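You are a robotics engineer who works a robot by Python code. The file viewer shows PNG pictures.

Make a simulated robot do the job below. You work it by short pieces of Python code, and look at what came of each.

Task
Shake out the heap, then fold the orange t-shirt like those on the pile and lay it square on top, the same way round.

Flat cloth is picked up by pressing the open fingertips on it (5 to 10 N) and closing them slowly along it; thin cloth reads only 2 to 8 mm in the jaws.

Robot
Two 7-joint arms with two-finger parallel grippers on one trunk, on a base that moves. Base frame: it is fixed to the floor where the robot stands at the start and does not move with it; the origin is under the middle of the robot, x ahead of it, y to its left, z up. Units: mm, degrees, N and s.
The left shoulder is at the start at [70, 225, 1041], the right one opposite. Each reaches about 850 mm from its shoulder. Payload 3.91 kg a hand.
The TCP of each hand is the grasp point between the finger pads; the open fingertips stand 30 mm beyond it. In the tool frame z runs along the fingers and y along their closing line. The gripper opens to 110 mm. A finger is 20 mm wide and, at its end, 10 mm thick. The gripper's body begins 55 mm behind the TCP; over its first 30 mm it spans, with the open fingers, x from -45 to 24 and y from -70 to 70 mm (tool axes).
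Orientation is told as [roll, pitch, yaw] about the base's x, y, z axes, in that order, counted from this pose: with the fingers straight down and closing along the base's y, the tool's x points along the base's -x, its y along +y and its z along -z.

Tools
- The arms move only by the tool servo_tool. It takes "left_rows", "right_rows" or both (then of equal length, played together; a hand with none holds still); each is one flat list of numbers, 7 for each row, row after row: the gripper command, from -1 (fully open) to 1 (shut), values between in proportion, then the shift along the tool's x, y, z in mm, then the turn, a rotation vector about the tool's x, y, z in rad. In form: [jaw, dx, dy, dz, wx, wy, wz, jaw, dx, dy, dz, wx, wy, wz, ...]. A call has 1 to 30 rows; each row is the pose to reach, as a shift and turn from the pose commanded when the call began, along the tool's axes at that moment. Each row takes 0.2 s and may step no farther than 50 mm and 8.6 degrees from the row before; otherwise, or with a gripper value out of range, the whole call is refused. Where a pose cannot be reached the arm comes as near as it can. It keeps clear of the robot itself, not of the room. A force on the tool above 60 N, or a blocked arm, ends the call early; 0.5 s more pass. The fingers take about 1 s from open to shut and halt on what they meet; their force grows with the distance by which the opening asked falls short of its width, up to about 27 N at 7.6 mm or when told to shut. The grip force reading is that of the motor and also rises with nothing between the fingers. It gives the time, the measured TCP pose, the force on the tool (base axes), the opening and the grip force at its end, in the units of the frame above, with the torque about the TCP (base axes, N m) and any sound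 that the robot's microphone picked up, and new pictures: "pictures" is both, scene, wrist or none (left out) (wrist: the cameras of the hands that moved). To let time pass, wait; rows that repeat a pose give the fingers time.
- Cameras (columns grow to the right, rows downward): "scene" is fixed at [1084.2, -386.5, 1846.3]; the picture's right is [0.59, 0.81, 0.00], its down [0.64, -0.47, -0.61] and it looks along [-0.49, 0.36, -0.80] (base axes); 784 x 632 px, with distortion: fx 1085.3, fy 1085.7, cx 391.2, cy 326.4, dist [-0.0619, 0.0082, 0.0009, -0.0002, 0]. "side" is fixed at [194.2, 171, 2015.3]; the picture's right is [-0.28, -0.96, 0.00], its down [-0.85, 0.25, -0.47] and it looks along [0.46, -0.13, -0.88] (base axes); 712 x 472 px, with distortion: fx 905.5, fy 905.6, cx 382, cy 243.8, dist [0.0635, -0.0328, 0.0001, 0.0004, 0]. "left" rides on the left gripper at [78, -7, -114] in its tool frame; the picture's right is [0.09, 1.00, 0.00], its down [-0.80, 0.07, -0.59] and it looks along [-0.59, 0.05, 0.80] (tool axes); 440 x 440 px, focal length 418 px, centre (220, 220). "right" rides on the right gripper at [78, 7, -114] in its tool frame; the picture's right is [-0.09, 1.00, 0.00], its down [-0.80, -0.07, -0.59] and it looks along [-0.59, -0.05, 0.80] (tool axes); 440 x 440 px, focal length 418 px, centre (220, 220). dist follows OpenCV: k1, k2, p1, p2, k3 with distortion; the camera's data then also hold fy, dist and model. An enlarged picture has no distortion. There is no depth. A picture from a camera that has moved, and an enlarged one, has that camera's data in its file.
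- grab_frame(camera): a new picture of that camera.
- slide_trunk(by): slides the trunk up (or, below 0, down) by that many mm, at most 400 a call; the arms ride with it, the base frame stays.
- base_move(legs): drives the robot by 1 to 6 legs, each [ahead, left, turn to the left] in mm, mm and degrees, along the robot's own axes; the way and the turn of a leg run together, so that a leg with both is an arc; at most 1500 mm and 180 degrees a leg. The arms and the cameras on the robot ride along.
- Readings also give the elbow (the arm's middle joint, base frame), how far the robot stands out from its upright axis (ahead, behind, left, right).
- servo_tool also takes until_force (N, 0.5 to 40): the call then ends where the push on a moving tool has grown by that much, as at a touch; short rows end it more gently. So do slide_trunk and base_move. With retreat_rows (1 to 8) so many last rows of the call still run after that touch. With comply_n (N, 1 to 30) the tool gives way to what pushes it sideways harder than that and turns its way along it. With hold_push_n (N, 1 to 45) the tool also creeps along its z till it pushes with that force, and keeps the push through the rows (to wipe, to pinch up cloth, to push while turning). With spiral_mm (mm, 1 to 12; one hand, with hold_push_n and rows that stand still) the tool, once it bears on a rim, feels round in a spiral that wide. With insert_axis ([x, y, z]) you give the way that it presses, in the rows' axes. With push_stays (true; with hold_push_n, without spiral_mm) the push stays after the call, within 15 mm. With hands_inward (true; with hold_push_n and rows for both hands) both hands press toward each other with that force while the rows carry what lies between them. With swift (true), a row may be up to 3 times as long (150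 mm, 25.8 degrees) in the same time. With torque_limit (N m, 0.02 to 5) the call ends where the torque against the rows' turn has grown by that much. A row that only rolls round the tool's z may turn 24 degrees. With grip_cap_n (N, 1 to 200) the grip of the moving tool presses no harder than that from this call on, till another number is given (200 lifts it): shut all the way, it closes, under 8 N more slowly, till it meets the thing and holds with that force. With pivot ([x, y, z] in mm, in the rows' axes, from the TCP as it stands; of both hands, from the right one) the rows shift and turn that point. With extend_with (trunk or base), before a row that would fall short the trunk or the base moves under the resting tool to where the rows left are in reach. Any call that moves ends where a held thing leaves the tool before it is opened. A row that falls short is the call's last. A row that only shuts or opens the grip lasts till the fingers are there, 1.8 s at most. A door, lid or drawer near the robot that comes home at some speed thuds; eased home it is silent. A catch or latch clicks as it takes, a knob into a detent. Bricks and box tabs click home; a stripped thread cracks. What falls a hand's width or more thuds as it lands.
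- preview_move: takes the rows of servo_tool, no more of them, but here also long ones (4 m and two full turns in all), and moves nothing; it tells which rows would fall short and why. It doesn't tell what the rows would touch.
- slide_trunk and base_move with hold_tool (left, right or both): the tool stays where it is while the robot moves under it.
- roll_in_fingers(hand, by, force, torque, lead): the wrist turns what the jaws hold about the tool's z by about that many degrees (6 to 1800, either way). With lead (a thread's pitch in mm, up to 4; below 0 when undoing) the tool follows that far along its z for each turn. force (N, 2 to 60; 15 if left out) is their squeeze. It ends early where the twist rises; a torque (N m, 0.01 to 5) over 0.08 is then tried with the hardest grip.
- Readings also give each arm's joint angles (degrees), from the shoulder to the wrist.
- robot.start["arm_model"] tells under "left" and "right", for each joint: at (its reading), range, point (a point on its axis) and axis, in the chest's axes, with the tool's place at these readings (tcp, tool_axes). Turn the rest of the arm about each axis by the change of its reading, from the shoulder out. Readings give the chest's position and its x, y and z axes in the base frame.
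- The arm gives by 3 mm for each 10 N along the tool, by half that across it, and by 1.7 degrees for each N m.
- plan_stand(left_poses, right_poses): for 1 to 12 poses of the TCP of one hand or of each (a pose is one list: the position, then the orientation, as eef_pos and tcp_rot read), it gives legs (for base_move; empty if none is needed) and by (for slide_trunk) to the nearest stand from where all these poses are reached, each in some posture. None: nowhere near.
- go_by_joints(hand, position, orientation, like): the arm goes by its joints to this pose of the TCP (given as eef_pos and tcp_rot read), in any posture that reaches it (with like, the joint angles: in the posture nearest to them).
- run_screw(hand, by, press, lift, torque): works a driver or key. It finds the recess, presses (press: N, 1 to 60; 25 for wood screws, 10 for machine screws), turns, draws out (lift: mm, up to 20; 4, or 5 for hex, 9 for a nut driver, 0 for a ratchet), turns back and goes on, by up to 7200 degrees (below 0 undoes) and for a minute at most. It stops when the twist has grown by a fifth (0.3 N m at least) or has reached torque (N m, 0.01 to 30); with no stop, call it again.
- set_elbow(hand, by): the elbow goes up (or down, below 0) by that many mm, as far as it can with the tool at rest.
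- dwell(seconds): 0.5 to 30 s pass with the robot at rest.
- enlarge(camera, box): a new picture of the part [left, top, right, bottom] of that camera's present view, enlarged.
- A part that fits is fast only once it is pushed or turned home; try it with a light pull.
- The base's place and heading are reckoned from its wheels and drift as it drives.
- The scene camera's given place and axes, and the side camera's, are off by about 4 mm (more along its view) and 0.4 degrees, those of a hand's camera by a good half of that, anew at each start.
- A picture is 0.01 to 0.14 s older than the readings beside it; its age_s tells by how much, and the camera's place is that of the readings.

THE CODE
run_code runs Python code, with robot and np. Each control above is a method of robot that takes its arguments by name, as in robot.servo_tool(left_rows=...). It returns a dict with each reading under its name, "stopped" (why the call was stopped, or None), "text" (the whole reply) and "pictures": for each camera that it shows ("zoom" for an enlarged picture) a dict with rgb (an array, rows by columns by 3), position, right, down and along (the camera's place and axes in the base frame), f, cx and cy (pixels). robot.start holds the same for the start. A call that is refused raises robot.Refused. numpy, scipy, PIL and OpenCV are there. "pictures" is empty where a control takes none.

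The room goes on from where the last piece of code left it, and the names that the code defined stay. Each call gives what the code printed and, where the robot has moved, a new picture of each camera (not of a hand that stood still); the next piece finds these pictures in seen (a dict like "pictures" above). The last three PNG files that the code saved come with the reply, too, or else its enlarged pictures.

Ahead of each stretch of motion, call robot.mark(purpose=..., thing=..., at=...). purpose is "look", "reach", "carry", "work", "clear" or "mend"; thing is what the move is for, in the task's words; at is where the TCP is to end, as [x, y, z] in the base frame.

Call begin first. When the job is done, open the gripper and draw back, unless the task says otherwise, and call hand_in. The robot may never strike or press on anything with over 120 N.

Request:
begin()

```text
The code runs in /workdir/runs/start0.
t: 0.0
left_eef_pos: [453.2, 187.1, 1107.0]
left_tcp_rot: [0.0, 0.1, 0.0]
left_contact_force: [0.0, 0.0, 0.0]
left_ft_torque: [0.0, 0.0, 0.0]
left_width: 110.0
left_grasp_force: 0.0
left_joint angles: [164.2, 15.1, -143.0, 88.2, -83.8, 68.4, 130.7]
left_elbow: [165.0, 291.0, 1319.0]
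right_eef_pos: [446.1, -163.6, 1133.8]
right_tcp_rot: [0.1, -0.2, -0.1]
right_contact_force: [0.0, 0.0, 0.0]
right_ft_torque: [0.0, 0.0, 0.0]
right_width: 110.0
right_grasp_force: 0.1
right_joint angles: [167.3, 7.9, -146.4, 84.6, -83.9, 76.3, 128.3]
right_elbow: [152.0, -255.0, 1329.0]
trunk travel left (down, up): [-536.0, 404.0]
robot x, y, heading: [-0.4, 0.0, 0.1]
stands out: [510.0, 260.0, 370.0, 330.0]
chest position: [3.5, 0.2, 1041.1]
chest axes: [[1.0, 0.0, -0.0034], [0.0, 1.0, -0.0002], [0.0034, 0.0002, 1.0]]
at 0 s; pictures: scene, right, left, side
```

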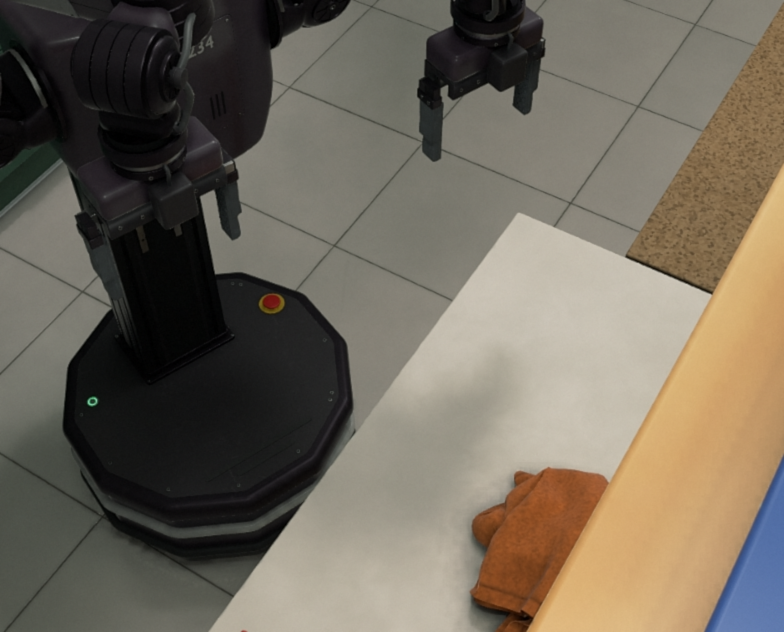

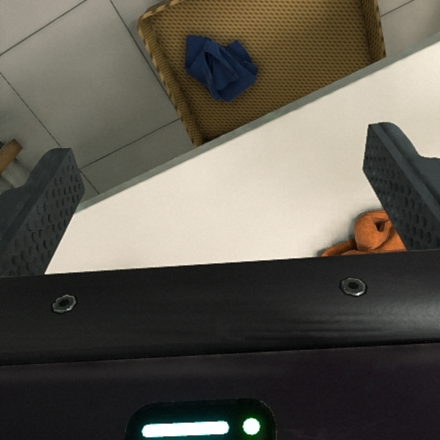

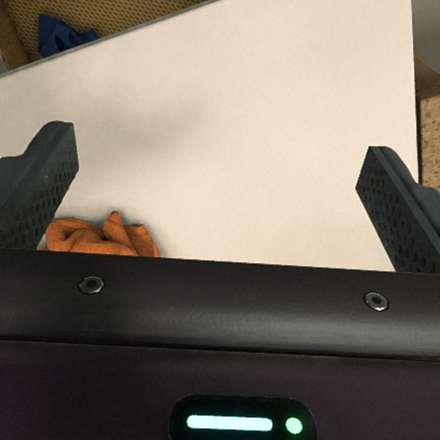

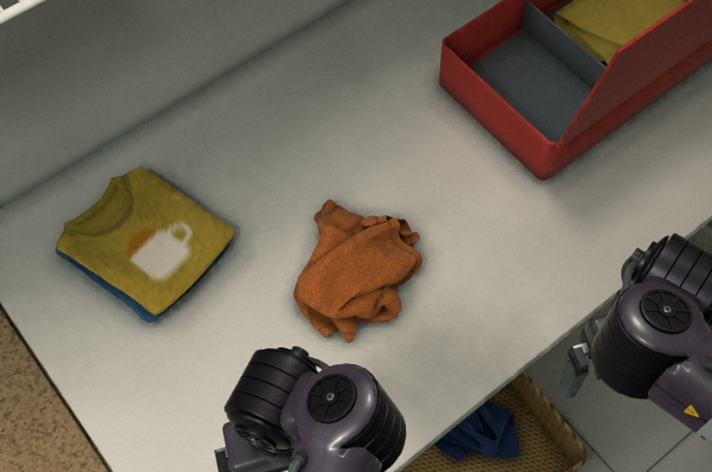

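```python
import numpy as np, cv2
from PIL import Image
print(robot.start.keys())
for k,v in robot.start['pictures'].items():
    print(k,{a:b for a,b in v.items() if a!='rgb'})
print(robot.start['arm_model'])
r1=robot.enlarge(camera='side',box=[40,150,250,340])
print({a:b for a,b in r1['pictures']['zoom'].items() if a!='rgb'}, r1['pictures']['zoom']['rgb'].shape)
r2=robot.enlarge(camera='side',box=[270,180,450,360])
r3=robot.enlarge(camera='scene',box=[440,440,640,632])
```

```text
dict_keys(['stopped', 'text', 't', 'left_eef_pos', 'left_tcp_rot', 'left_contact_force', 'left_ft_torque', 'left_width', 'left_grasp_force', 'left_joint angles', 'left_elbow', 'right_eef_pos', 'right_tcp_rot', 'right_contact_force', 'right_ft_torque', 'right_width', 'right_grasp_force', 'right_joint angles', 'right_elbow', 'trunk travel left (down, up)', 'robot x, y, heading', 'stands out', 'chest position', 'chest axes', 'pictures', 'arm_model'])
scene {'position': array([1084.2, -386.5, 1846.3]), 'right': array([0.5913, 0.8065, 0.    ]), 'down': array([ 0.6415, -0.4703, -0.606 ]), 'along': array([-0.4887,  0.3583, -0.7954]), 'f': 1085.3, 'cx': 391.2, 'cy': 326.4, 'fy': 1085.7, 'dist': array([-0.0619,  0.0082,  0.0009, -0.0002,  0.    ]), 'model': 'radial', 'age_s': 0.026}
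right {'position': array([ 368.5, -156.5, 1247.8]), 'right': array([0.0885, 0.9961, 0.0017]), 'down': array([ 0.7992, -0.0721,  0.5967]), 'along': array([ 0.5945, -0.0514, -0.8025]), 'f': 417.8, 'cx': 220.0, 'cy': 220.0, 'age_s': 0.038}
left {'position': array([ 375.7,  179.9, 1221.3]), 'right': array([-0.0893,  0.996 , -0.    ]), 'down': array([0.8019, 0.072 , 0.5931]), 'along': array([ 0.5908,  0.053 , -0.8051]), 'f': 417.8, 'cx': 220.0, 'cy': 220.0, 'age_s': 0.021}
side {'position': array([ 194.2,  171. , 2015.3]), 'right': array([-0.2805, -0.9599,  0.    ]), 'down': array([-0.8451,  0.247 , -0.4741]), 'along': array([ 0.4551, -0.133 , -0.8805]), 'f': 905.5, 'cx': 382.0, 'cy': 243.8, 'fy': 905.6, 'dist': array([ 0.0635, -0.0328,  0.0001,  0.0004,  0.    ]), 'model': 'radial', 'age_s': 0.052}
{'left': {'at': [164.15, 15.09, -143.03, 88.2, -83.79, 68.45, 130.73], 'range': [[-66.0, 170.0], [-23.0, 147.0], [-147.0, 147.0], [2.0, 144.0], [-84.0, 84.0], [-115.0, 115.0], [-172.0, 172.0]], 'point': [[66.5, 154.8, 0.4], [66.5, 224.8, 0.5], [89.9, 248.2, 84.1], [160.8, 291.2, 278.1], [399.1, 133.8, 286.5], [444.7, 186.6, 259.2], [445.0, 186.6, 204.2]], 'axis': [[0.0, -1.0, -0.0002], [-0.9629, 0.0, 0.2698], [-0.2605, -0.2601, -0.9298], [0.5229, 0.7715, -0.3624], [-0.2349, -0.2783, -0.9314], [-0.758, 0.6522, -0.0037], [-0.0051, -0.0002, 1.0]], 'slides': [False, False, False, False, False, False, False], 'tcp': [445.7, 186.7, 69.2], 'tool_axes': [[-1.0, -0.0004, -0.0051], [-0.0004, 1.0, 0.0002], [0.0051, 0.0002, -1.0]]}, 'right': {'at': [167.28, 7.85, -146.4, 84.65, -83.86, 76.34, 128.27], 'range': [[-66.0, 170.0], [-23.0, 147.0], [-147.0, 147.0], [2.0, 144.0], [-84.0, 84.0], [-115.0, 115.0], [-172.0, 172.0]], 'point': [[66.5, -155.2, 0.4], [66.5, -225.2, 0.4], [85.8, -237.5, 87.4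], [147.5, -255.2, 288.4], [391.3, -107.1, 303.3], [436.5, -164.3, 285.9], [437.1, -164.2, 230.9]], 'axis': [[0.0, -1.0, -0.0002], [0.9762, 0.0, -0.2168], [0.2148, -0.1368, 0.967], [-0.5156, 0.825, 0.2312], [0.1364, -0.1873, 0.9728], [0.7859, 0.6183, 0.0088], [0.0098, 0.0018, -1.0]], 'slides': [False, False, False, False, False, False, False], 'tcp': [438.4, -164.0, 95.9], 'tool_axes': [[-1.0, 0.0014, -0.0098], [0.0013, 1.0, 0.0018], [0.0098, 0.0018, -1.0]]}}
{'position': array([ 194.2,  171. , 2015.3]), 'right': array([-0.2805, -0.9599,  0.    ]), 'down': array([-0.8451,  0.247 , -0.4741]), 'along': array([ 0.4551, -0.133 , -0.8805]), 'f': 2267.0, 'cx': 945.7, 'cy': 234.3, 'age_s': 0.052} (475, 712, 3)
at 0 s; pictures: 002_zoom.png, 003_zoom.png, 004_zoom.png
```

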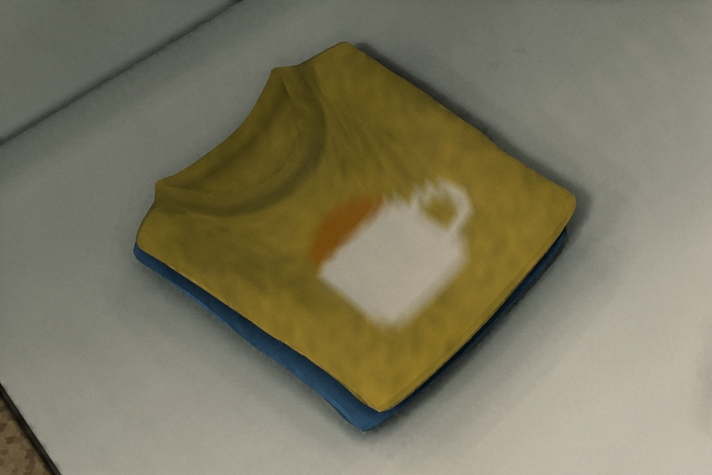

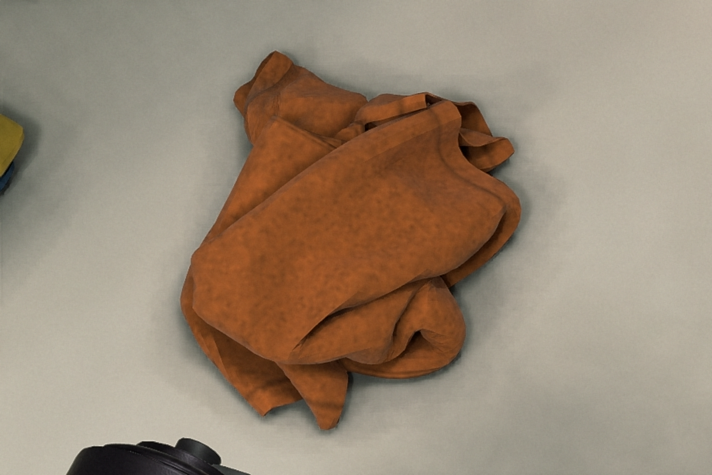

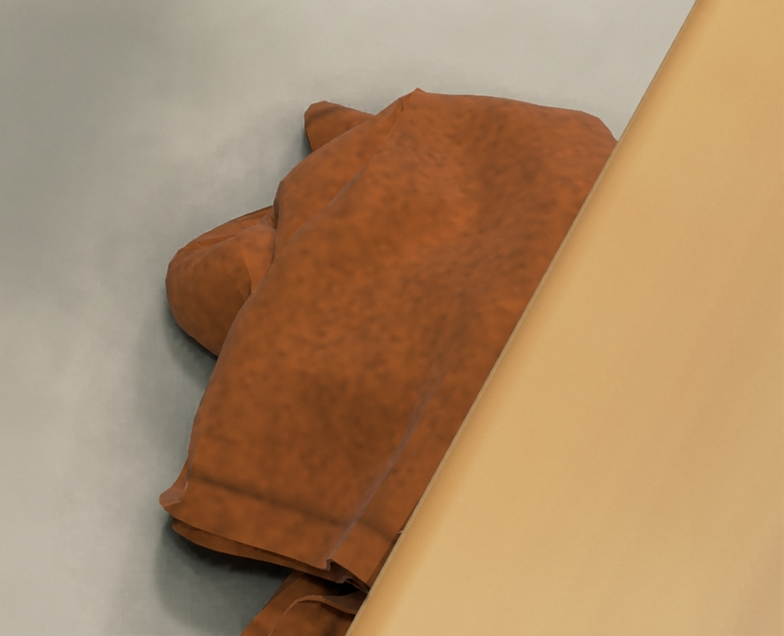

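```python
from scipy.spatial.transform import Rotation as Rot
def ray(cam,u,v):
    f=cam['f']; fy=cam.get('fy',f)
    if 'dist' in cam:
        K=np.array([[f,0,cam['cx']],[0,fy,cam['cy']],[0,0,1]])
        x,y=cv2.undistortPoints(np.array([[[u,v]]],float),K,np.array(cam['dist']))[0,0]
    else:
        x,y=(u-cam['cx'])/f,(v-cam['cy'])/fy
    d=np.array(cam['along'])+x*np.array(cam['right'])+y*np.array(cam['down'])
    return np.array(cam['position']),d/np.linalg.norm(d)
def onz(cam,u,v,z):
    p,d=ray(cam,u,v); return p+d*(z-p[2])/d[2]
def proj(cam,P):
    P=np.atleast_2d(np.array(P,float))-cam['position']
    z=P@cam['along']; x=P@cam['right']/z; y=P@cam['down']/z
    if 'dist' in cam:
        k1,k2,p1,p2,k3=cam['dist']; r2=x*x+y*y; s=1+k1*r2+k2*r2**2+k3*r2**3
        x,y=x*s+2*p1*x*y+p2*(r2+2*x*x), y*s+p1*(r2+2*y*y)+2*p2*x*y
    u=cam['f']*x+cam['cx']; v=cam.get('fy',cam['f'])*y+cam['cy']
    u=np.where(z>0,u,-1e4)
    return np.stack([u,v],-1)
def tri(*obs):
    A=np.zeros((3,3));b=np.zeros(3);R=[]
    for cam,u,v in obs:
        p,d=ray(cam,u,v); M=np.eye(3)-np.outer(d,d); A+=M;b+=M@p;R.append((p,M))
    X=np.linalg.solve(A,b)
    return X,[round(float(np.linalg.norm(M@(X-p))),1) for p,M in R]
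np.set_printoptions(precision=1,suppress=True,linewidth=160)
S=robot.start['pictures']
z1,z2,z3=r1['pictures']['zoom'],r2['pictures']['zoom'],r3['pictures']['zoom']
print(tri((z2,328,428),(z3,315,103),(S['left'],116,211)))
for z in (700,720,740,760,780):
    print(z,'corner',onz(S['scene'],518,213,z),'scene edge',onz(S['scene'],209,631,z),onz(S['scene'],710,294,z),
     'side edge',onz(S['side'],405,470,z),onz(S['side'],610,297,z),'side left',onz(S['side'],0,305,z),onz(S['side'],110,470,z))
    print('    left',onz(S['left'],0,77,z),onz(S['left'],215,0,z),onz(S['left'],412,5,z),onz(S['left'],418,180,z))
```

```text
(array([683.6,  78.3, 797.6]), [1.7, 1.3, 0.6])
700 corner [322.1 399.5 700. ] scene edge [ 600.8 -280.5  700. ] [592.5 514.3 700. ] side edge [507.4  44.8 700. ] [ 679.9 -349.2  700. ] side left [937.8 581.3 700. ] [628.3 453.2 700. ]
    left [563.6 -76.6 700. ] [454.8 181.4 700. ] [440.1 402.3 700. ] [661.  493.3 700. ]
720 corner [335.4 385.8 720. ] scene edge [ 609.2 -282.3  720. ] [601.1 498.5 720. ] side edge [502.6  46.7 720. ] [ 672.5 -341.3  720. ] side left [926.5 575.  720. ] [621.7 448.9 720. ]
    left [556.4 -66.8 720. ] [451.8 181.3 720. ] [437.6 393.8 720. ] [650.1 481.3 720. ]
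740 corner [348.7 372.1 740. ] scene edge [ 617.6 -284.2  740. ] [609.7 482.8 740. ] side edge [497.9  48.6 740. ] [ 665.1 -333.4  740. ] side left [915.2 568.8 740. ] [615.1 444.6 740. ]
    left [549.2 -57.  740. ] [448.8 181.3 740. ] [435.1 385.2 740. ] [639.1 469.2 740. ]
760 corner [362.  358.4 760. ] scene edge [ 626.1 -286.   760. ] [618.3 467.1 760. ] side edge [493.1  50.5 760. ] [ 657.7 -325.5  760. ] side left [903.9 562.5 760. ] [608.5 440.3 760. ]
    left [542.  -47.1 760. ] [445.7 181.2 760. ] [432.7 376.7 760. ] [628.2 457.2 760. ]
780 corner [375.3 344.7 780. ] scene edge [ 634.5 -287.9  780. ] [626.9 451.4 780. ] side edge [488.3  52.5 780. ] [ 650.3 -317.5  780. ] side left [892.6 556.3 780. ] [601.9 436.  780. ]
    left [534.8 -37.3 780. ] [442.7 181.2 780. ] [430.2 368.2 780. ] [617.2 445.2 780. ]
at 0 s; pictures: none, as the robot has not moved
```

```python
TH=np.radians(22.4)
EU=np.array([np.cos(TH),np.sin(TH),0]); EV=np.array([-np.sin(TH),np.cos(TH),0])
def T2B(u,v,z): return u*EU+v*EV+np.array([0,0,z])
def B2T(p): p=np.array(p,float); return np.array([p@EU,p@EV,p[2]])
def topview(cam,z,ur=(350,1250),vr=(-900,350),s=0.8,name=None,grid=100):
    H=int((ur[1]-ur[0])*s);W=int((vr[1]-vr[0])*s)
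    uu=ur[1]-(np.arange(H)+.5)/s; vv=vr[1]-(np.arange(W)+.5)/s
    U,V=np.meshgrid(uu,vv,indexing='ij')
    P=U[...,None]*EU+V[...,None]*EV+np.array([0,0,z])
    px=proj(cam,P.reshape(-1,3)).reshape(H,W,2).astype(np.float32)
    im=cv2.remap(np.ascontiguousarray(cam['rgb']),px[...,0],px[...,1],cv2.INTER_CUBIC)
    if grid:
        ov=im.copy()
        for u in range(int(np.ceil(ur[0]/grid)*grid),int(ur[1]),grid):
            y=int((ur[1]-u)*s); cv2.line(ov,(0,y),(W,y),(0,255,255),1); cv2.putText(im,str(u),(2,y-2),0,0.4,(255,255,255),1);cv2.putText(ov,str(u),(2,y-2),0,0.4,(255,255,255),1)
        for v in range(int(np.ceil(vr[0]/grid)*grid),int(vr[1]),grid):
            x=int((vr[1]-v)*s); cv2.line(ov,(x,0),(x,H),(0,255,255),1); cv2.putText(im,str(v),(x+2,12),0,0.4,(255,255,255),1);cv2.putText(ov,str(v),(x+2,12),0,0.4,(255,255,255),1)
        im=cv2.addWeighted(im,0.7,ov,0.3,0)
    if name: Image.fromarray(im).save(name)
    return im
topview(S['side'],780,name='top_side.png');topview(S['scene'],780,name='top_scene.png')
topview(z1,805,ur=(750,1150),vr=(-100,300),s=2,name='top_pile.png',grid=50);
```

```text
at 0 s; pictures: top_side.png, top_scene.png, top_pile.png
```

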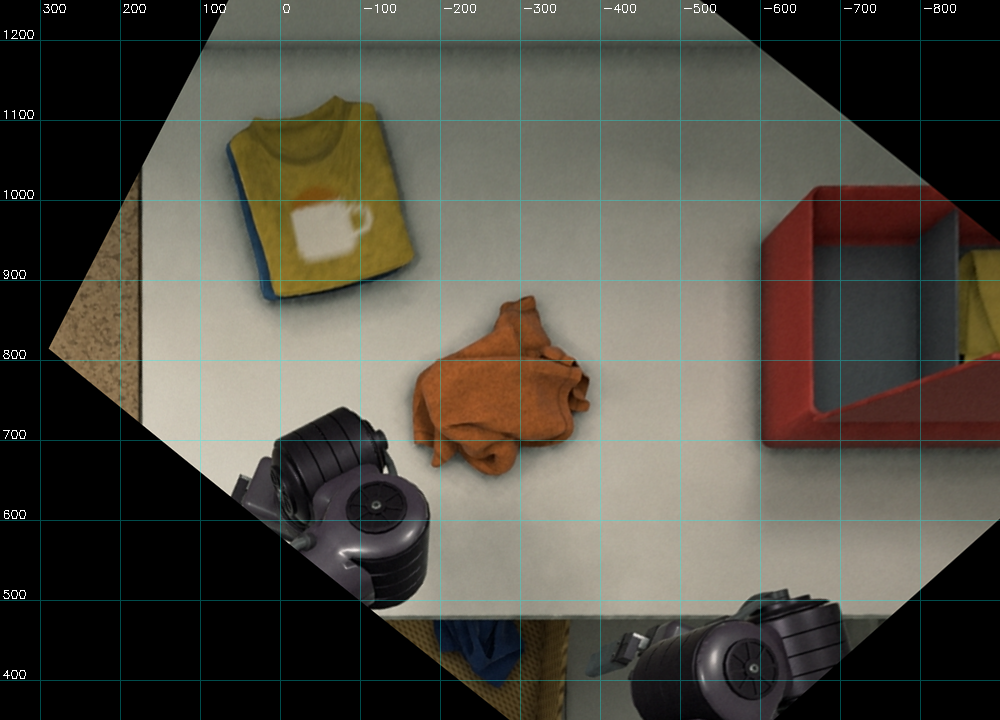

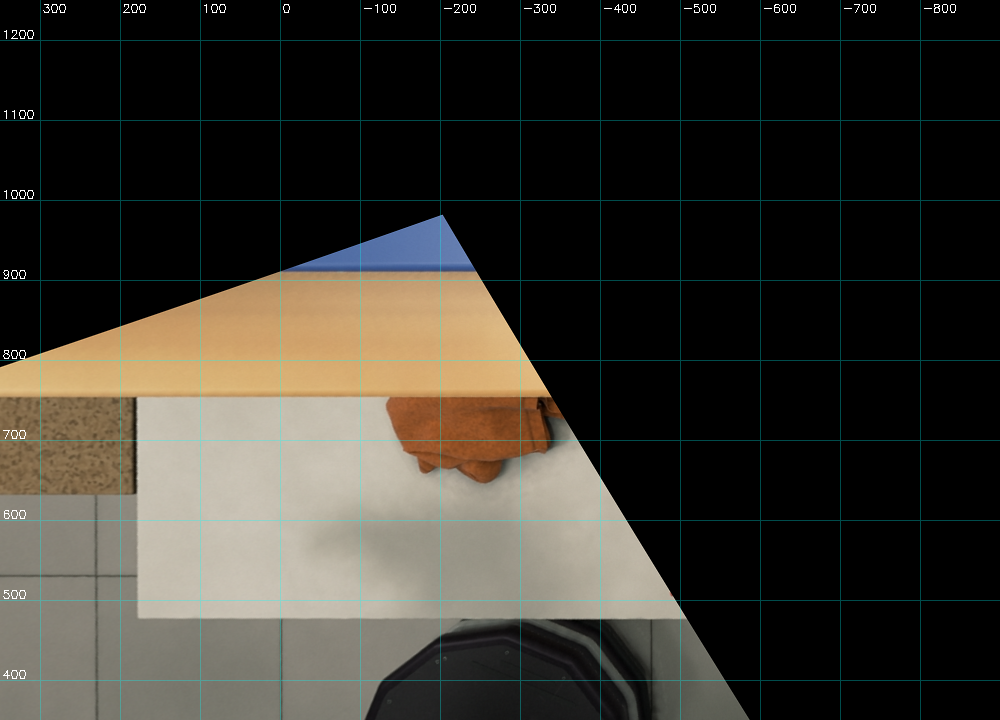

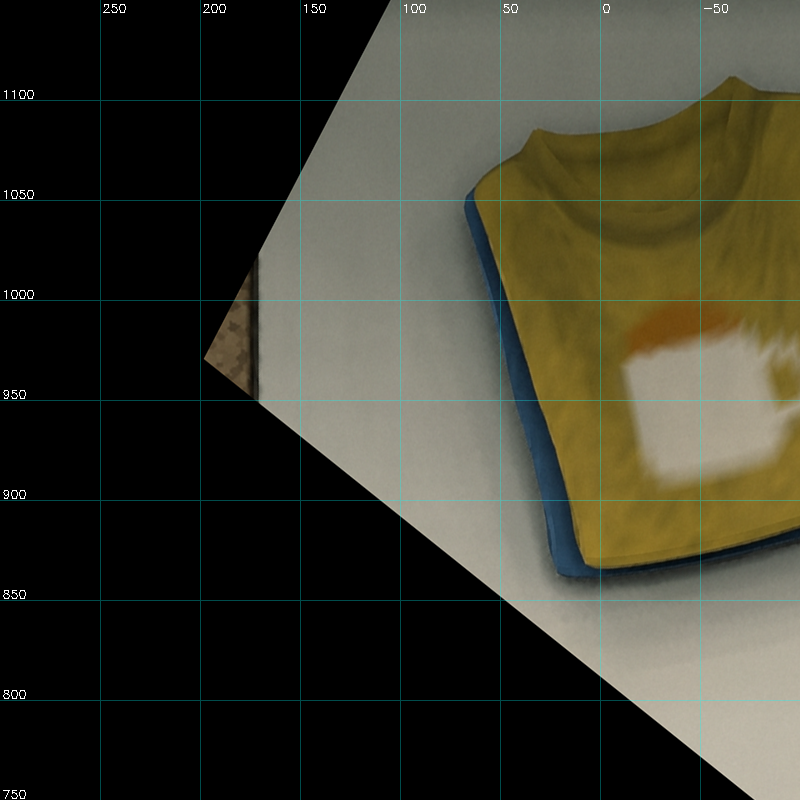

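```python
za=robot.enlarge(camera='side',box=[310,190,430,270])['pictures']['zoom']
zb=robot.enlarge(camera='side',box=[290,270,410,350])['pictures']['zoom']
zc=robot.enlarge(camera='scene',box=[450,540,570,632])['pictures']['zoom']
```

```text
at 0 s; pictures: 005_zoom.png, 006_zoom.png, 007_zoom.png
```

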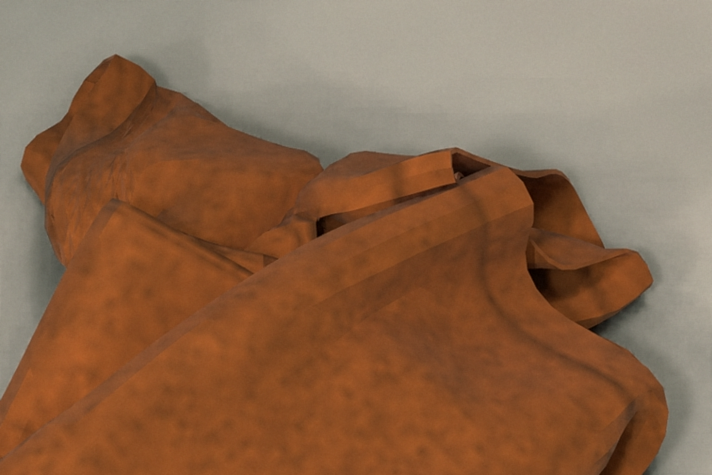

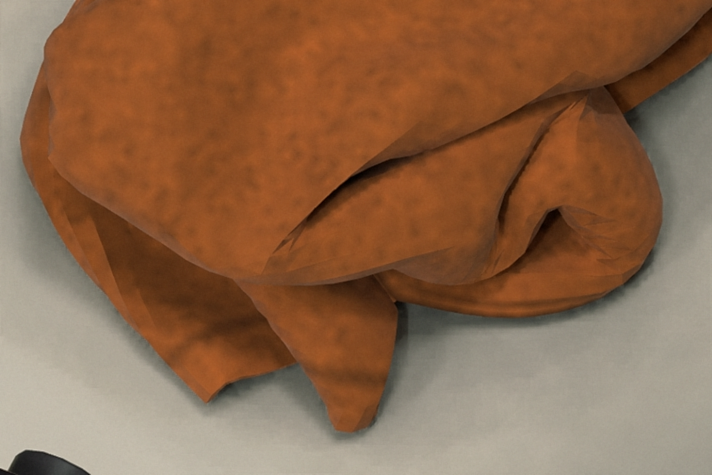

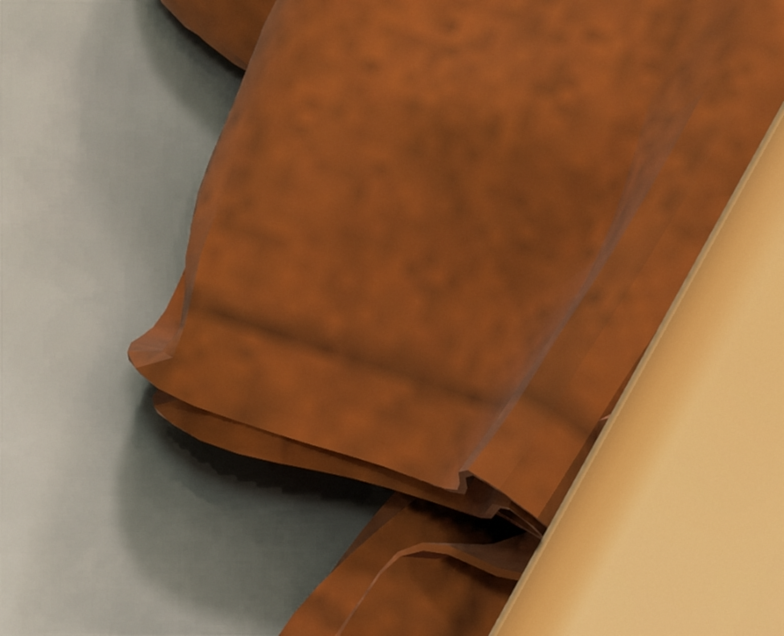

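```python
zd=robot.enlarge(camera='side',box=[0,0,180,120])['pictures']['zoom']
ze=robot.enlarge(camera='left',box=[35,170,175,280])['pictures']['zoom']
zf=robot.enlarge(camera='right',box=[300,180,420,280])['pictures']['zoom']
for z in (0,100,200,300):
    print(z,'basket right cam',B2T(onz(S['right'],138,20,z)),B2T(onz(S['right'],195,145,z)),B2T(onz(S['right'],385,55,z)),'side',B2T(onz(S['side'],585,450,z)),B2T(onz(S['side'],527,375,z)))
print(B2T(tri((S['right'],138,20),(S['side'],586,452))[0]),tri((S['right'],138,20),(S['side'],586,452)))
```

```text
0 basket right cam [ 394.5 -595.2    0. ] [ 795.1 -642.5    0. ] [799.8 -17.   -0. ] side [ 398.4 -621.3    0. ] [ 607.9 -641.1    0. ]
100 basket right cam [ 385.4 -570.4  100. ] [ 753.9 -613.8  100. ] [758.2 -38.5 100. ] side [ 390.8 -586.3  100. ] [ 589.9 -605.1  100. ]
200 basket right cam [ 376.3 -545.5  200. ] [ 712.7 -585.2  200. ] [716.7 -60.  200. ] side [ 383.2 -551.3  200. ] [ 571.9 -569.2  200. ]
300 basket right cam [ 367.2 -520.7  300. ] [ 671.5 -556.5  300. ] [675.1 -81.5 300. ] side [ 375.6 -516.3  300. ] [ 553.9 -533.2  300. ]
[ 374.6 -536.6  237.2] (array([ 550.8, -353.3,  237.2]), [1.7, 1.7])
at 0 s; pictures: 008_zoom.png, 009_zoom.png, 010_zoom.png
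```

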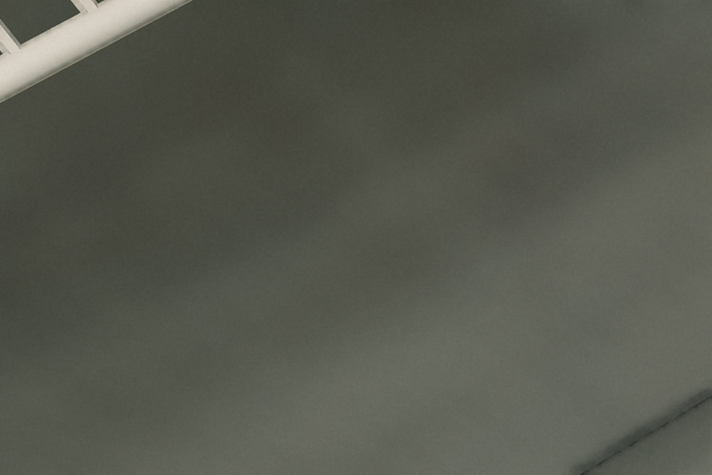

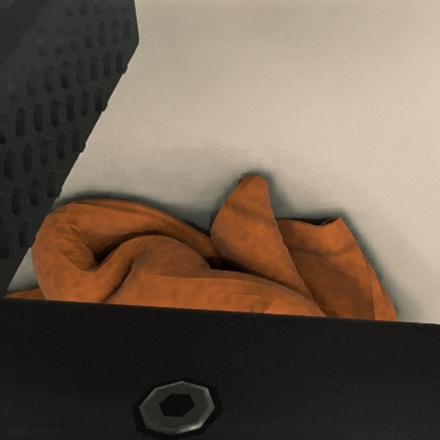

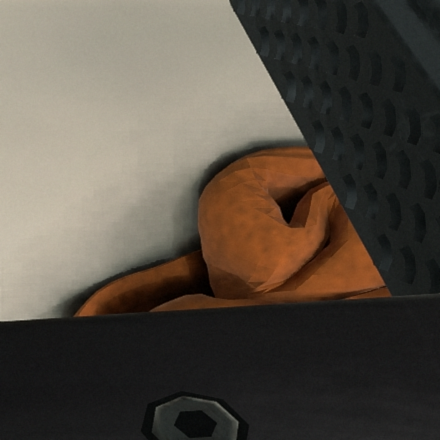

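```python
zg=robot.enlarge(camera='right',box=[120,0,400,160])['pictures']['zoom']
zh=robot.enlarge(camera='side',box=[400,360,610,472])['pictures']['zoom']
zi=robot.enlarge(camera='left',box=[300,0,440,200])['pictures']['zoom']
for z in (200,237,270):
    print(z,[B2T(onz(S['right'],*p,z)) for p in [(138,20),(172,0),(190,145),(376,0),(385,55)]])
for z in (200,250,300):
    print('base',z,[onz(S['scene'],*p,z)[:2] for p in [(353,400),(347,345),(308,297),(240,273),(65,420),(95,483),(160,515),(240,503)]])
```

```text
200 [array([ 376.3, -545.5,  200. ]), array([ 377.2, -454.5,  200. ]), array([ 706.3, -597.4,  200. ]), array([588.7, -47.9, 200. ]), array([716.7, -60. , 200. ])]
237 [array([ 372.9, -536.3,  237. ]), array([ 373.8, -448.5,  237. ]), array([ 691.3, -586.4,  237. ]), array([577.9, -56.3, 237. ]), array([701.3, -67.9, 237. ])]
270 [array([ 369.9, -528.1,  270. ]), array([ 370.7, -443.2,  270. ]), array([ 677.9, -576.5,  270. ]), array([568.2, -63.7, 270. ]), array([687.6, -75. , 270. ])]
base 200 [array([167., 200.]), array([ 59., 262.]), array([-81.2, 266.9]), array([-212.1,  191.9]), array([-103.8, -243.3]), array([  44.2, -258.2]), array([ 164.6, -196.9]), array([225. , -75.4])]
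base 250 [array([194.9, 182.2]), array([ 90.1, 242.3]), array([-45.8, 247.1]), array([-172.7,  174.3]), array([ -67.8, -247.6]), array([  75.8, -262.1]), array([ 192.5, -202.7]), array([251.1, -84.8])]
base 300 [array([222.7, 164.4]), array([121.3, 222.6]), array([-10.4, 227.3]), array([-133.4,  156.8]), array([ -31.7, -252. ]), array([ 107.3, -266. ]), array([ 220.5, -208.5]), array([277.2, -94.3])]
at 0 s; pictures: 011_zoom.png, 012_zoom.png, 013_zoom.png
```

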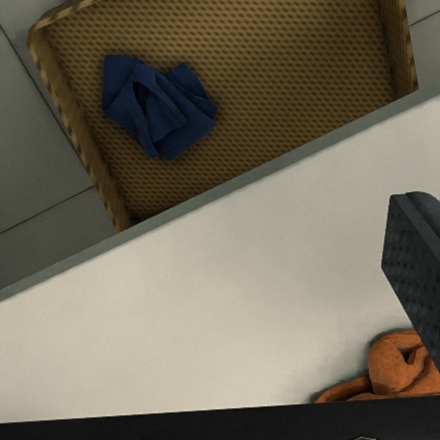

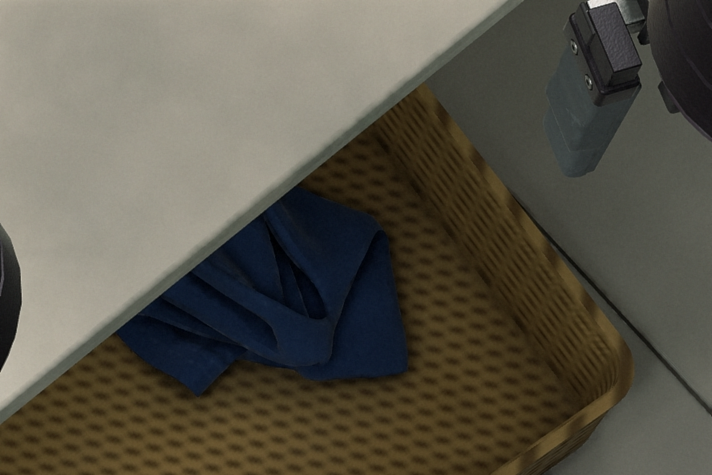

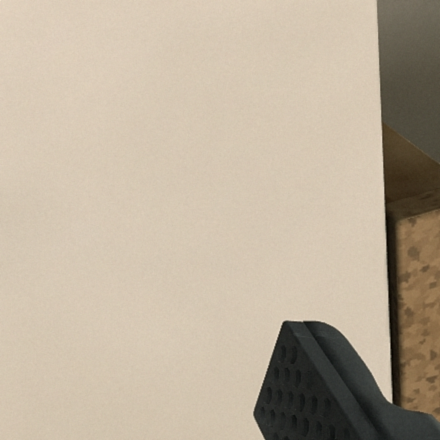

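```python
ims=[topview(c,237,ur=(200,900),vr=(-700,300),s=0.6) for c in (S['right'],S['side'],S['left'],S['scene'])]
Image.fromarray(np.vstack([np.hstack(ims[:2]),np.hstack(ims[2:])])).save('basket.png')
AM=robot.start['arm_model']
def fk(hand,q,full=False):
    m=AM[hand]; R=np.eye(3); t=np.zeros(3); pts=[];axs=[]
    for i in range(7):
        a=np.array(m['axis'][i]);a=a/np.linalg.norm(a);p=np.array(m['point'][i])
        pts.append(R@p+t);axs.append(R@a)
        Ri=Rot.from_rotvec(a*np.radians(q[i]-m['at'][i])).as_matrix()
        t=R@(p-Ri@p)+t; R=R@Ri
    P=R@np.array(m['tcp'])+t; A=R@np.array(m['tool_axes']).T
    return (P,A,np.array(pts),np.array(axs)) if full else (P,A)
for q in ([0,0,0,2,0,0,0],[90,0,0,2,0,0,0],[90,0,0,90,0,0,0]):
  for h in ('left','right'):
    P,A,pts,axs=fk(h,q,True); print(h,q,P,'\n',A.round(2).T.tolist(),'\n',pts.round(0).tolist(),'\n',axs.round(2).tolist())
```

```text
left [0, 0, 0, 2, 0, 0, 0] [  88.7  224.9 -849.8] 
 [[-1.0, 0.0, -0.04], [0.0, 1.0, 0.0], [0.04, 0.0, -1.0]] 
 [[66.0, 155.0, 0.0], [67.0, 225.0, 0.0], [67.0, 225.0, -90.0], [88.0, 225.0, -300.0], [79.0, 225.0, -585.0], [81.0, 225.0, -660.0], [83.0, 225.0, -715.0]] 
 [[0.0, -1.0, -0.0], [1.0, 0.0, 0.0], [-0.0, -0.0, 1.0], [-0.0, -1.0, -0.0], [1.0, -0.0, 0.04], [-0.0, -1.0, -0.0], [-0.04, -0.0, 1.0]]
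right [0, 0, 0, 2, 0, 0, 0] [  88.6 -225.1 -849.8] 
 [[-1.0, -0.0, -0.04], [-0.0, 1.0, 0.0], [0.04, 0.0, -1.0]] 
 [[66.0, -155.0, 0.0], [67.0, -225.0, 0.0], [67.0, -225.0, -90.0], [88.0, -225.0, -300.0], [78.0, -225.0, -585.0], [81.0, -225.0, -660.0], [83.0, -225.0, -715.0]] 
 [[0.0, -1.0, -0.0], [-1.0, -0.0, -0.0], [0.0, 0.0, -1.0], [-0.0, -1.0, -0.0], [-1.0, 0.0, -0.04], [0.0, -1.0, -0.0], [0.04, 0.0, -1.0]]
left [90, 0, 0, 2, 0, 0, 0] [916.7 224.8  22.6] 
 [[0.04, 0.0, -1.0], [0.0, 1.0, 0.0], [1.0, -0.0, 0.04]] 
 [[66.0, 155.0, 0.0], [67.0, 225.0, 0.0], [156.0, 225.0, 1.0], [366.0, 225.0, 21.0], [652.0, 225.0, 12.0], [727.0, 225.0, 15.0], [782.0, 225.0, 17.0]] 
 [[0.0, -1.0, -0.0], [-0.0, -0.0, 1.0], [-1.0, 0.0, -0.0], [-0.0, -1.0, -0.0], [-0.04, -0.0, 1.0], [-0.0, -1.0, -0.0], [-1.0, 0.0, -0.04]]
right [90, 0, 0, 2, 0, 0, 0] [ 916.7 -225.3   22.5] 
 [[0.04, 0.0, -1.0], [0.0, 1.0, 0.0], [1.0, -0.0, 0.04]] 
 [[66.0, -155.0, 0.0], [67.0, -225.0, 0.0], [156.0, -225.0, 1.0], [366.0, -225.0, 21.0], [652.0, -225.0, 12.0], [727.0, -225.0, 15.0], [782.0, -225.0, 17.0]] 
 [[0.0, -1.0, -0.0], [0.0, 0.0, -1.0], [1.0, -0.0, 0.0], [-0.0, -1.0, -0.0], [0.04, 0.0, -1.0], [-0.0, -1.0, -0.0], [1.0, -0.0, 0.04]]
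left [90, 0, 0, 90, 0, 0, 0] [384.5 224.7 571.5] 
 [[1.0, -0.0, 0.0], [0.0, 1.0, 0.0], [-0.0, -0.0, 1.0]] 
 [[66.0, 155.0, 0.0], [67.0, 225.0, 0.0], [156.0, 225.0, 1.0], [366.0, 225.0, 21.0], [385.0, 225.0, 307.0], [385.0, 225.0, 381.0], [385.0, 225.0, 436.0]] 
 [[0.0, -1.0, -0.0], [-0.0, -0.0, 1.0], [-1.0, 0.0, -0.0], [-0.0, -1.0, -0.0], [-1.0, 0.0, -0.0], [-0.0, -1.0, -0.0], [0.0, 0.0, -1.0]]
right [90, 0, 0, 90, 0, 0, 0] [ 384.6 -225.4  571.4] 
 [[1.0, -0.0, 0.0], [0.0, 1.0, 0.0], [-0.0, -0.0, 1.0]] 
 [[66.0, -155.0, 0.0], [67.0, -225.0, 0.0], [156.0, -225.0, 1.0], [366.0, -225.0, 21.0], [386.0, -225.0, 306.0], [385.0, -225.0, 381.0], [385.0, -225.0, 436.0]] 
 [[0.0, -1.0, -0.0], [0.0, 0.0, -1.0], [1.0, -0.0, 0.0], [-0.0, -1.0, -0.0], [1.0, -0.0, 0.0], [-0.0, -1.0, -0.0], [-0.0, -0.0, 1.0]]
at 0 s; pictures: basket.png
```

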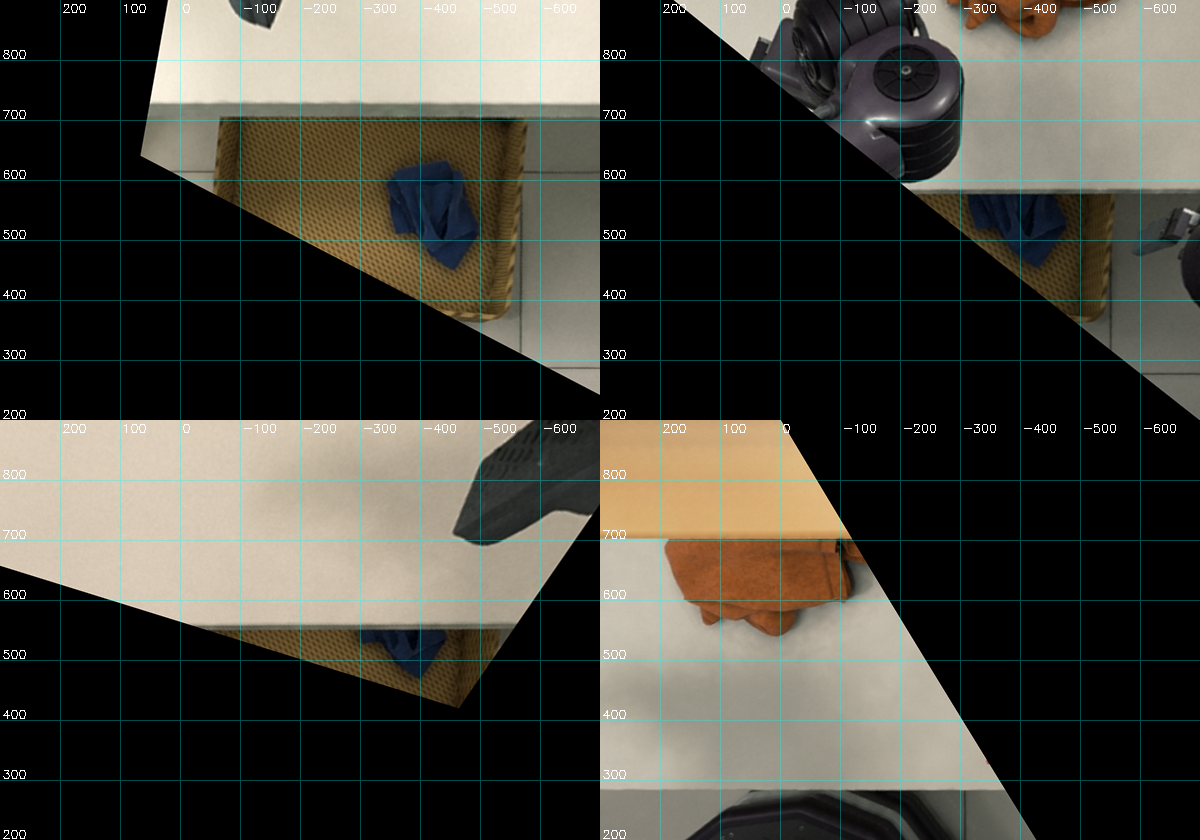

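```python
def triT(*o):
    X,r=tri(*o); return B2T(X).round(1),r
for p in [(635,405),(665,395),(668,420),(620,345),(530,290),(532,205),(505,165)]:
    print(p,[triT((za,*p),(zc,*q)) for q in [(130,352),(155,405),(465,472)]])
print('flap left',triT((zb,265,272),(z3,417,90)))
print('bulge',triT((zb,660,220),(z3,168,285),(ze,40,235)))
R0=np.array([[-1,0,0],[0,1,0],[0,0,-1.]])
def rpy2R(r): return Rot.from_euler('xyz',r,degrees=True).as_matrix()@R0
def R2rpy(R): return Rot.from_matrix(R@R0.T).as_euler('xyz',degrees=True)
RT=Rot.from_euler('z',TH).as_matrix()
def ori(yaw=0,tilt=0,az=None,side=0):
    # yaw about vertical (table frame), then fingers tilted by tilt toward azimuth az (default: yaw)
    if az is None: az=yaw
    a=np.radians(az); ax=np.array([np.sin(a),-np.cos(a),0])
    return RT@Rot.from_rotvec(ax*np.radians(tilt)).as_matrix()@Rot.from_euler('z',yaw,degrees=True).as_matrix()@R0
ST={'r':robot.start}
def upd(r):
    ST['r']={**ST['r'],**{k:v for k,v in r.items() if k!='pictures'}}; return r
def pose(h):
    r=ST['r']; return np.array(r[h+'_eef_pos'],float),rpy2R(r[h+'_tcp_rot'])
def jw(w): return float(np.clip(1-2*w/110.,-1,1))
JAW={'left':-1.,'right':-1.}
def show(r=None):
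    r=r or ST['r']
    print('t',r.get('t'),'stopped',r.get('stopped'))
    for h in ('left','right'):
        if h+'_eef_pos' in r:
            print(' ',h,'T',B2T(r[h+'_eef_pos']),'rot',r[h+'_tcp_rot'],'F',r[h+'_contact_force'],'w',r[h+'_width'],'g',r[h+'_grasp_force'],'q',r[h+'_joint angles'],'elb',B2T(r[h+'_elbow']))
from scipy.interpolate import CubicSpline, PchipInterpolator
from scipy.spatial.transform import Slerp
def path(h,wps,ns,start=None,ease=True):
    """wps: list of (posT or None, R or None, jaw or None); ns: rows per leg. smooth path through them"""
    p0,Ra=start if start else pose(h)
    P=[B2T(p0)];Rs=[Ra];J=[JAW[h]]
    for p,R,j in wps:
        P.append(np.array(p,float) if p is not None else P[-1]);Rs.append(R if R is not None else Rs[-1]);J.append(j if j is not None else J[-1])
    t=np.concatenate([[0],np.cumsum(ns)]); tt=np.arange(1,t[-1]+1)
    P=np.array(P)
    if ease:
        from scipy.interpolate import CubicHermiteSpline
        d=PchipInterpolator(t,P).derivative()(t) if len(t)>2 else np.array([(P[1]-P[0])/t[1]]*2)
        d[0]=0.4*(P[1]-P[0])/(t[1]-t[0]); d[-1]=0.3*(P[-1]-P[-2])/(t[-1]-t[-2])
        PP=CubicHermiteSpline(t,P,d)(tt)
    else: PP=np.stack([np.interp(tt,t,P[:,i]) for i in range(3)],1)
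    RR=Slerp(t,Rot.from_matrix(np.array(Rs)))(tt).as_matrix()
    JJ=np.interp(tt,t,J)
    return [(PP[i],RR[i],JJ[i]) for i in range(len(tt))]
def rows(h,pth,start=None):
    p0,Ra=start if start else pose(h); out=[]
    for p,R,j in pth:
        out+= [float(j)]+list(map(float,Ra.T@(T2B(*p)-p0)))+list(map(float,Rot.from_matrix(Ra.T@R).as_rotvec()))
    return out
def steps(h,pth):
    p0,Ra=pose(h); P=np.array([B2T(p0)]+[p for p,_,_ in pth]); Rs=[Ra]+[R for _,R,_ in pth]
    return round(np.linalg.norm(np.diff(P,axis=0),axis=1).max(),1), round(max(np.degrees(Rot.from_matrix(a.T@b).magnitude()) for a,b in zip(Rs,Rs[1:])),1)
def go(left=None,right=None,preview=False,**kw):
    a={}
    for h,p in (('left',left),('right',right)):
        if p is not None: a[h+'_rows']=rows(h,p)
    if preview:
        print([ (h,steps(h,p)) for h,p in (('left',left),('right',right)) if p is not None]); r=robot.preview_move(**a); print(r['text']); return r
    r=upd(robot.servo_tool(**a,**kw))
    for h,p in (('left',left),('right',right)):
        if p is not None: JAW[h]=float(p[-1][2])
    show(r); return r
# own IK for planning
from scipy.optimize import least_squares
def ik(h,pT,R,base=(95,-300,0),cz=1041,q0=None,tries=6):
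    Rb=Rot.from_euler('z',TH+np.radians(base[2])).as_matrix(); pb=T2B(base[0],base[1],cz)+Rb@np.array([3.5,0,0])
    Pd=Rb.T@(T2B(*pT)-pb); Rd=Rb.T@R
    rg=np.array(AM[h]['range']); lo,hi=rg[:,0]+2,rg[:,1]-2
    def f(q):
        P,A=fk(h,q); return np.concatenate([P-Pd,200*Rot.from_matrix(Rd.T@A).as_rotvec(),0.01*(q-qs)])
    best=None; rs=np.random.RandomState(0)
    for k in range(tries):
        qs=np.clip(np.array(q0 if q0 is not None else AM[h]['at'],float) if k==0 else rs.uniform(lo,hi),lo+.1,hi-.1)
        s=least_squares(f,qs,bounds=(lo,hi),max_nfev=60); e=np.linalg.norm(s.fun[:6])
        if best is None or e<best[0]: best=(round(e,1),s.x)
        if e<1: break
    return best
for h,p,R in [('left',(705,-345,820),ori(0)),('left',(705,-345,820),ori(-45)),('left',(705,-345,820),ori(-90)),('right',(705,-345,820),ori(0)),('right',(705,-345,820),ori(90)),('right',(705,-345,820),ori(-90)),
   ('left',(650,-150,1280),ori(0,60)),('left',(650,-150,1280),ori(0,90)),('left',(900,-150,810),ori(0,35))]:
    print(h,p,R2rpy(R),ik(h,p,R,tries=1))
```

```text
(635, 405) [(array([ 692.7, -345.5,  819.9]), [3.3, 3.3]), (array([ 697.6, -348.1,  810.4]), [1.8, 1.8]), (array([ 723. , -341.2,  798. ]), [21.6, 21.6])]
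(665, 395) [(array([ 691. , -349.6,  825. ]), [0.1, 0.1]), (array([ 695.8, -352.2,  815.7]), [1.4, 1.4]), (array([ 721. , -345.4,  804.1]), [24.7, 24.7])]
(668, 420) [(array([ 688.8, -347.5,  818.1]), [1.2, 1.2]), (array([ 693.6, -350.1,  808.6]), [2.7, 2.7]), (array([ 719. , -343.3,  797.1]), [26.2, 26.2])]
(620, 345) [(array([ 698.5, -349.6,  836.1]), [7.3, 7.3]), (array([ 703.3, -352.3,  826.8]), [5.9, 5.9]), (array([ 728.5, -345.5,  814. ]), [17.2, 17.2])]
(530, 290) [(array([ 709.8, -345.5,  846. ]), [19.9, 19.9]), (array([ 714.7, -348.1,  836.8]), [18.6, 18.6]), (array([ 740.2, -341.2,  821.8]), [4.1, 4.1])]
(532, 205) [(array([ 715.7, -353.7,  870.2]), [22.5, 22.5]), (array([ 720.5, -356.2,  861.4]), [21.3, 21.3]), (array([ 745.5, -349.6,  846.6]), [0.8, 0.8])]
(505, 165) [(array([ 720.6, -354.6,  880. ]), [27.0, 27.0]), (array([ 725.4, -357.2,  871.2]), [25.8, 25.8]), (array([ 750.4, -350.6,  855.9]), [4.0, 4.0])]
flap left (array([ 694.3, -187.5,  834.2]), [1.9, 1.9])
bulge (array([ 655. , -277.7,  808.4]), [2.4, 0.4, 2.0])
left (705, -345, 820) [ 0.   0.  22.4] (np.float64(0.0), array([ 109.6,  -20.6, -144. ,   40.6,  -56.6,   56.9,  159.9]))
left (705, -345, 820) [  0.    0.  -22.6] (np.float64(0.0), array([ 110.5,  -20.4, -145. ,   42.3,  -53.8,   57.4,  117.5]))
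left (705, -345, 820) [  0.    0.  -67.6] (np.float64(0.0), array([ 110.6,  -20.4, -145. ,   42.4,  -53.8,   57.4,   72.5]))
right (705, -345, 820) [ 0.   0.  22.4] (np.float64(0.0), array([ 114.5,   -4.4, -138.1,   57.8,  -57.7,   46.3,  155.2]))
right (705, -345, 820) [  0.    0.  112.4] (np.float64(0.0), array([ 117.9,   -6. , -145. ,   61.6,  -46.8,   50.3,   73.7]))
right (705, -345, 820) [  0.    0.  -67.6] (np.float64(33.5), array([  83.2,  -11.7,    9.5,    4. ,  -71. , -101.5,  170. ]))
left (650, -150, 1280) [ -0.  -60.   22.4] (np.float64(0.0), array([ 168. ,   26.5, -124.1,   90.4,  -64.1,   16. ,  152.7]))
solution.py:74: UserWarning: Gimbal lock detected. Setting third angle to zero since it is not possible to uniquely determine all angles.
left (650, -150, 1280) [ 22.4 -90.    0. ] (np.float64(0.0), array([ 168. ,   37. , -125.2,  113. ,  -53.1,  -24.2,  160.8]))
left (900, -150, 810) [  0.  -35.   22.4] (np.float64(0.0), array([  99. ,   -0.4, -144.9,   31.4,  -34.6,   23.6,  147.9]))
at 0 s; pictures: none, as the robot has not moved
```

```python
def base_to(u,v,hd,**kw):
    x,y,h=ST['r']['robot x, y, heading']; tgt=T2B(u,v,0)[:2]; dth=np.radians(np.degrees(TH)+hd-h)
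    a=-(np.radians(h)+dth/2); d=tgt-np.array([x,y]); s=np.sinc(dth/2/np.pi)
    leg=[float((np.cos(a)*d[0]-np.sin(a)*d[1])/s),float((np.sin(a)*d[0]+np.cos(a)*d[1])/s),float(np.degrees(dth))]
    print('leg',leg); r=upd(robot.base_move(legs=[leg],**kw)); show(r)
    x,y,h=r['robot x, y, heading']; print('base T',B2T([x,y,0])[:2],h-np.degrees(TH)); return r
robot.mark(purpose='reach',thing='orange t-shirt',at=list(map(float,T2B(545,-145,1107))))
r=base_to(88,-330,0)
```

```text
leg [151.50049954927636, -308.7770168069804, 22.299999999999997]
t 6.7 stopped stopped in leg 1: the robot was blocked (the scanner: something stands in the base's way); the commanded pose is now the measured one
  left T [ 532.1 -129.8 1107.2] rot [0.0, 0.2, 20.3] F [-0.4, -1.0, 1.2] w 110.0 g 0.0 q [164.1, 15.0, -143.1, 88.1, -83.9, 68.6, 130.6] elb [ 247.8  -15.6 1319. ]
  right T [ 512.3 -479.6 1133.9] rot [0.1, -0.1, 20.2] F [-0.4, -0.2, -0.7] w 110.0 g 0.0 q [167.3, 7.7, -146.5, 84.6, -83.9, 76.5, 128.2] elb [ 214.8 -560.1 1329.1]
base T [  72.  -300.6] -2.1999999999999993
at 7 s; pictures: scene, right, left, side
```

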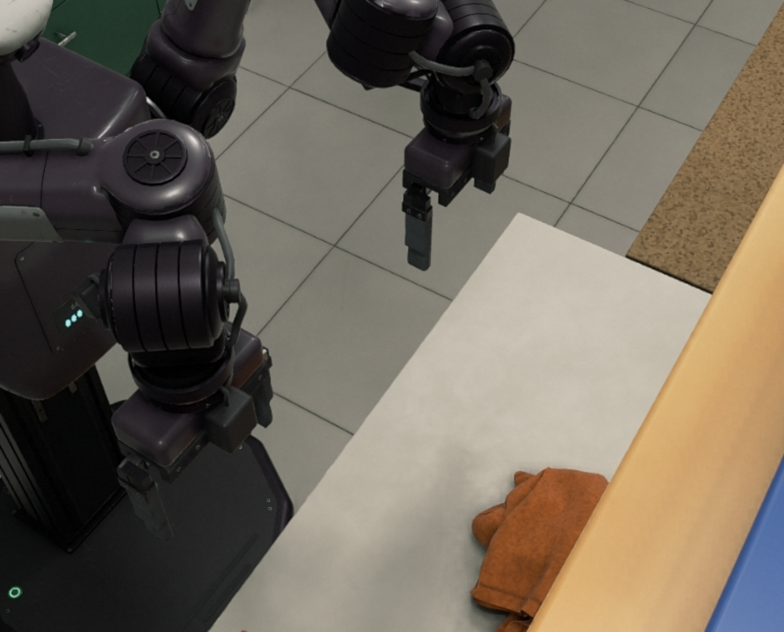

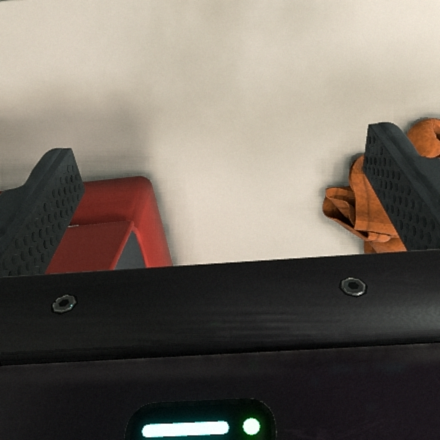

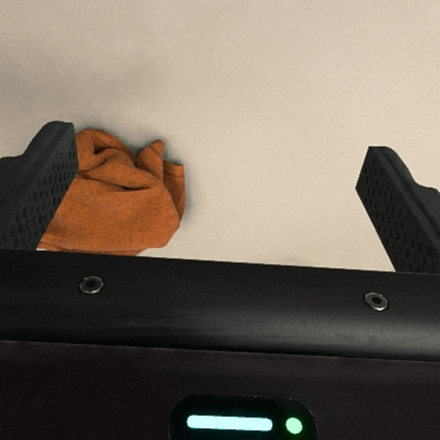

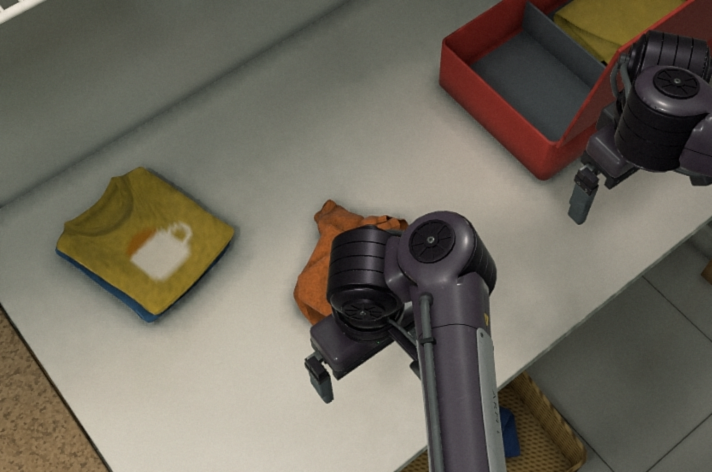

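```python
print(r['text'])
zr=robot.enlarge(camera='right',box=[310,140,420,250])['pictures']['zoom']
zl=robot.enlarge(camera='left',box=[40,110,200,270])['pictures']['zoom']
```

```text
t: 6.7
left_eef_pos: [541.4, 82.8, 1107.2]
left_tcp_rot: [0.0, 0.2, 20.3]
left_contact_force: [-0.4, -1.0, 1.2]
left_ft_torque: [0.31, 0.05, -0.17]
left_width: 110.0
left_grasp_force: 0.0
left_joint angles: [164.1, 15.0, -143.1, 88.1, -83.9, 68.6, 130.6]
left_elbow: [235.0, 80.0, 1319.0]
right_eef_pos: [656.4, -248.2, 1133.9]
right_tcp_rot: [0.1, -0.1, 20.2]
right_contact_force: [-0.4, -0.2, -0.7]
right_ft_torque: [-0.08, -0.08, -0.14]
right_width: 110.0
right_grasp_force: 0.0
right_joint angles: [167.3, 7.7, -146.5, 84.6, -83.9, 76.5, 128.2]
right_elbow: [412.0, -436.0, 1329.1]
trunk travel left (down, up): [-536.0, 404.0]
robot x, y, heading: [181.1, -250.5, 20.2]
stands out: [510.0, 260.0, 370.0, 330.0]
chest position: [184.6, -248.5, 1041.1]
chest axes: [[0.9377, 0.3473, -0.0034], [-0.3473, 0.9378, -0.0002], [0.0031, 0.0013, 1.0]]
stops so far: 1
stopped in leg 1: the robot was blocked (the scanner: something stands in the base's way); the commanded pose is now the measured one
at 7 s; pictures: 016_zoom.png, 017_zoom.png
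```

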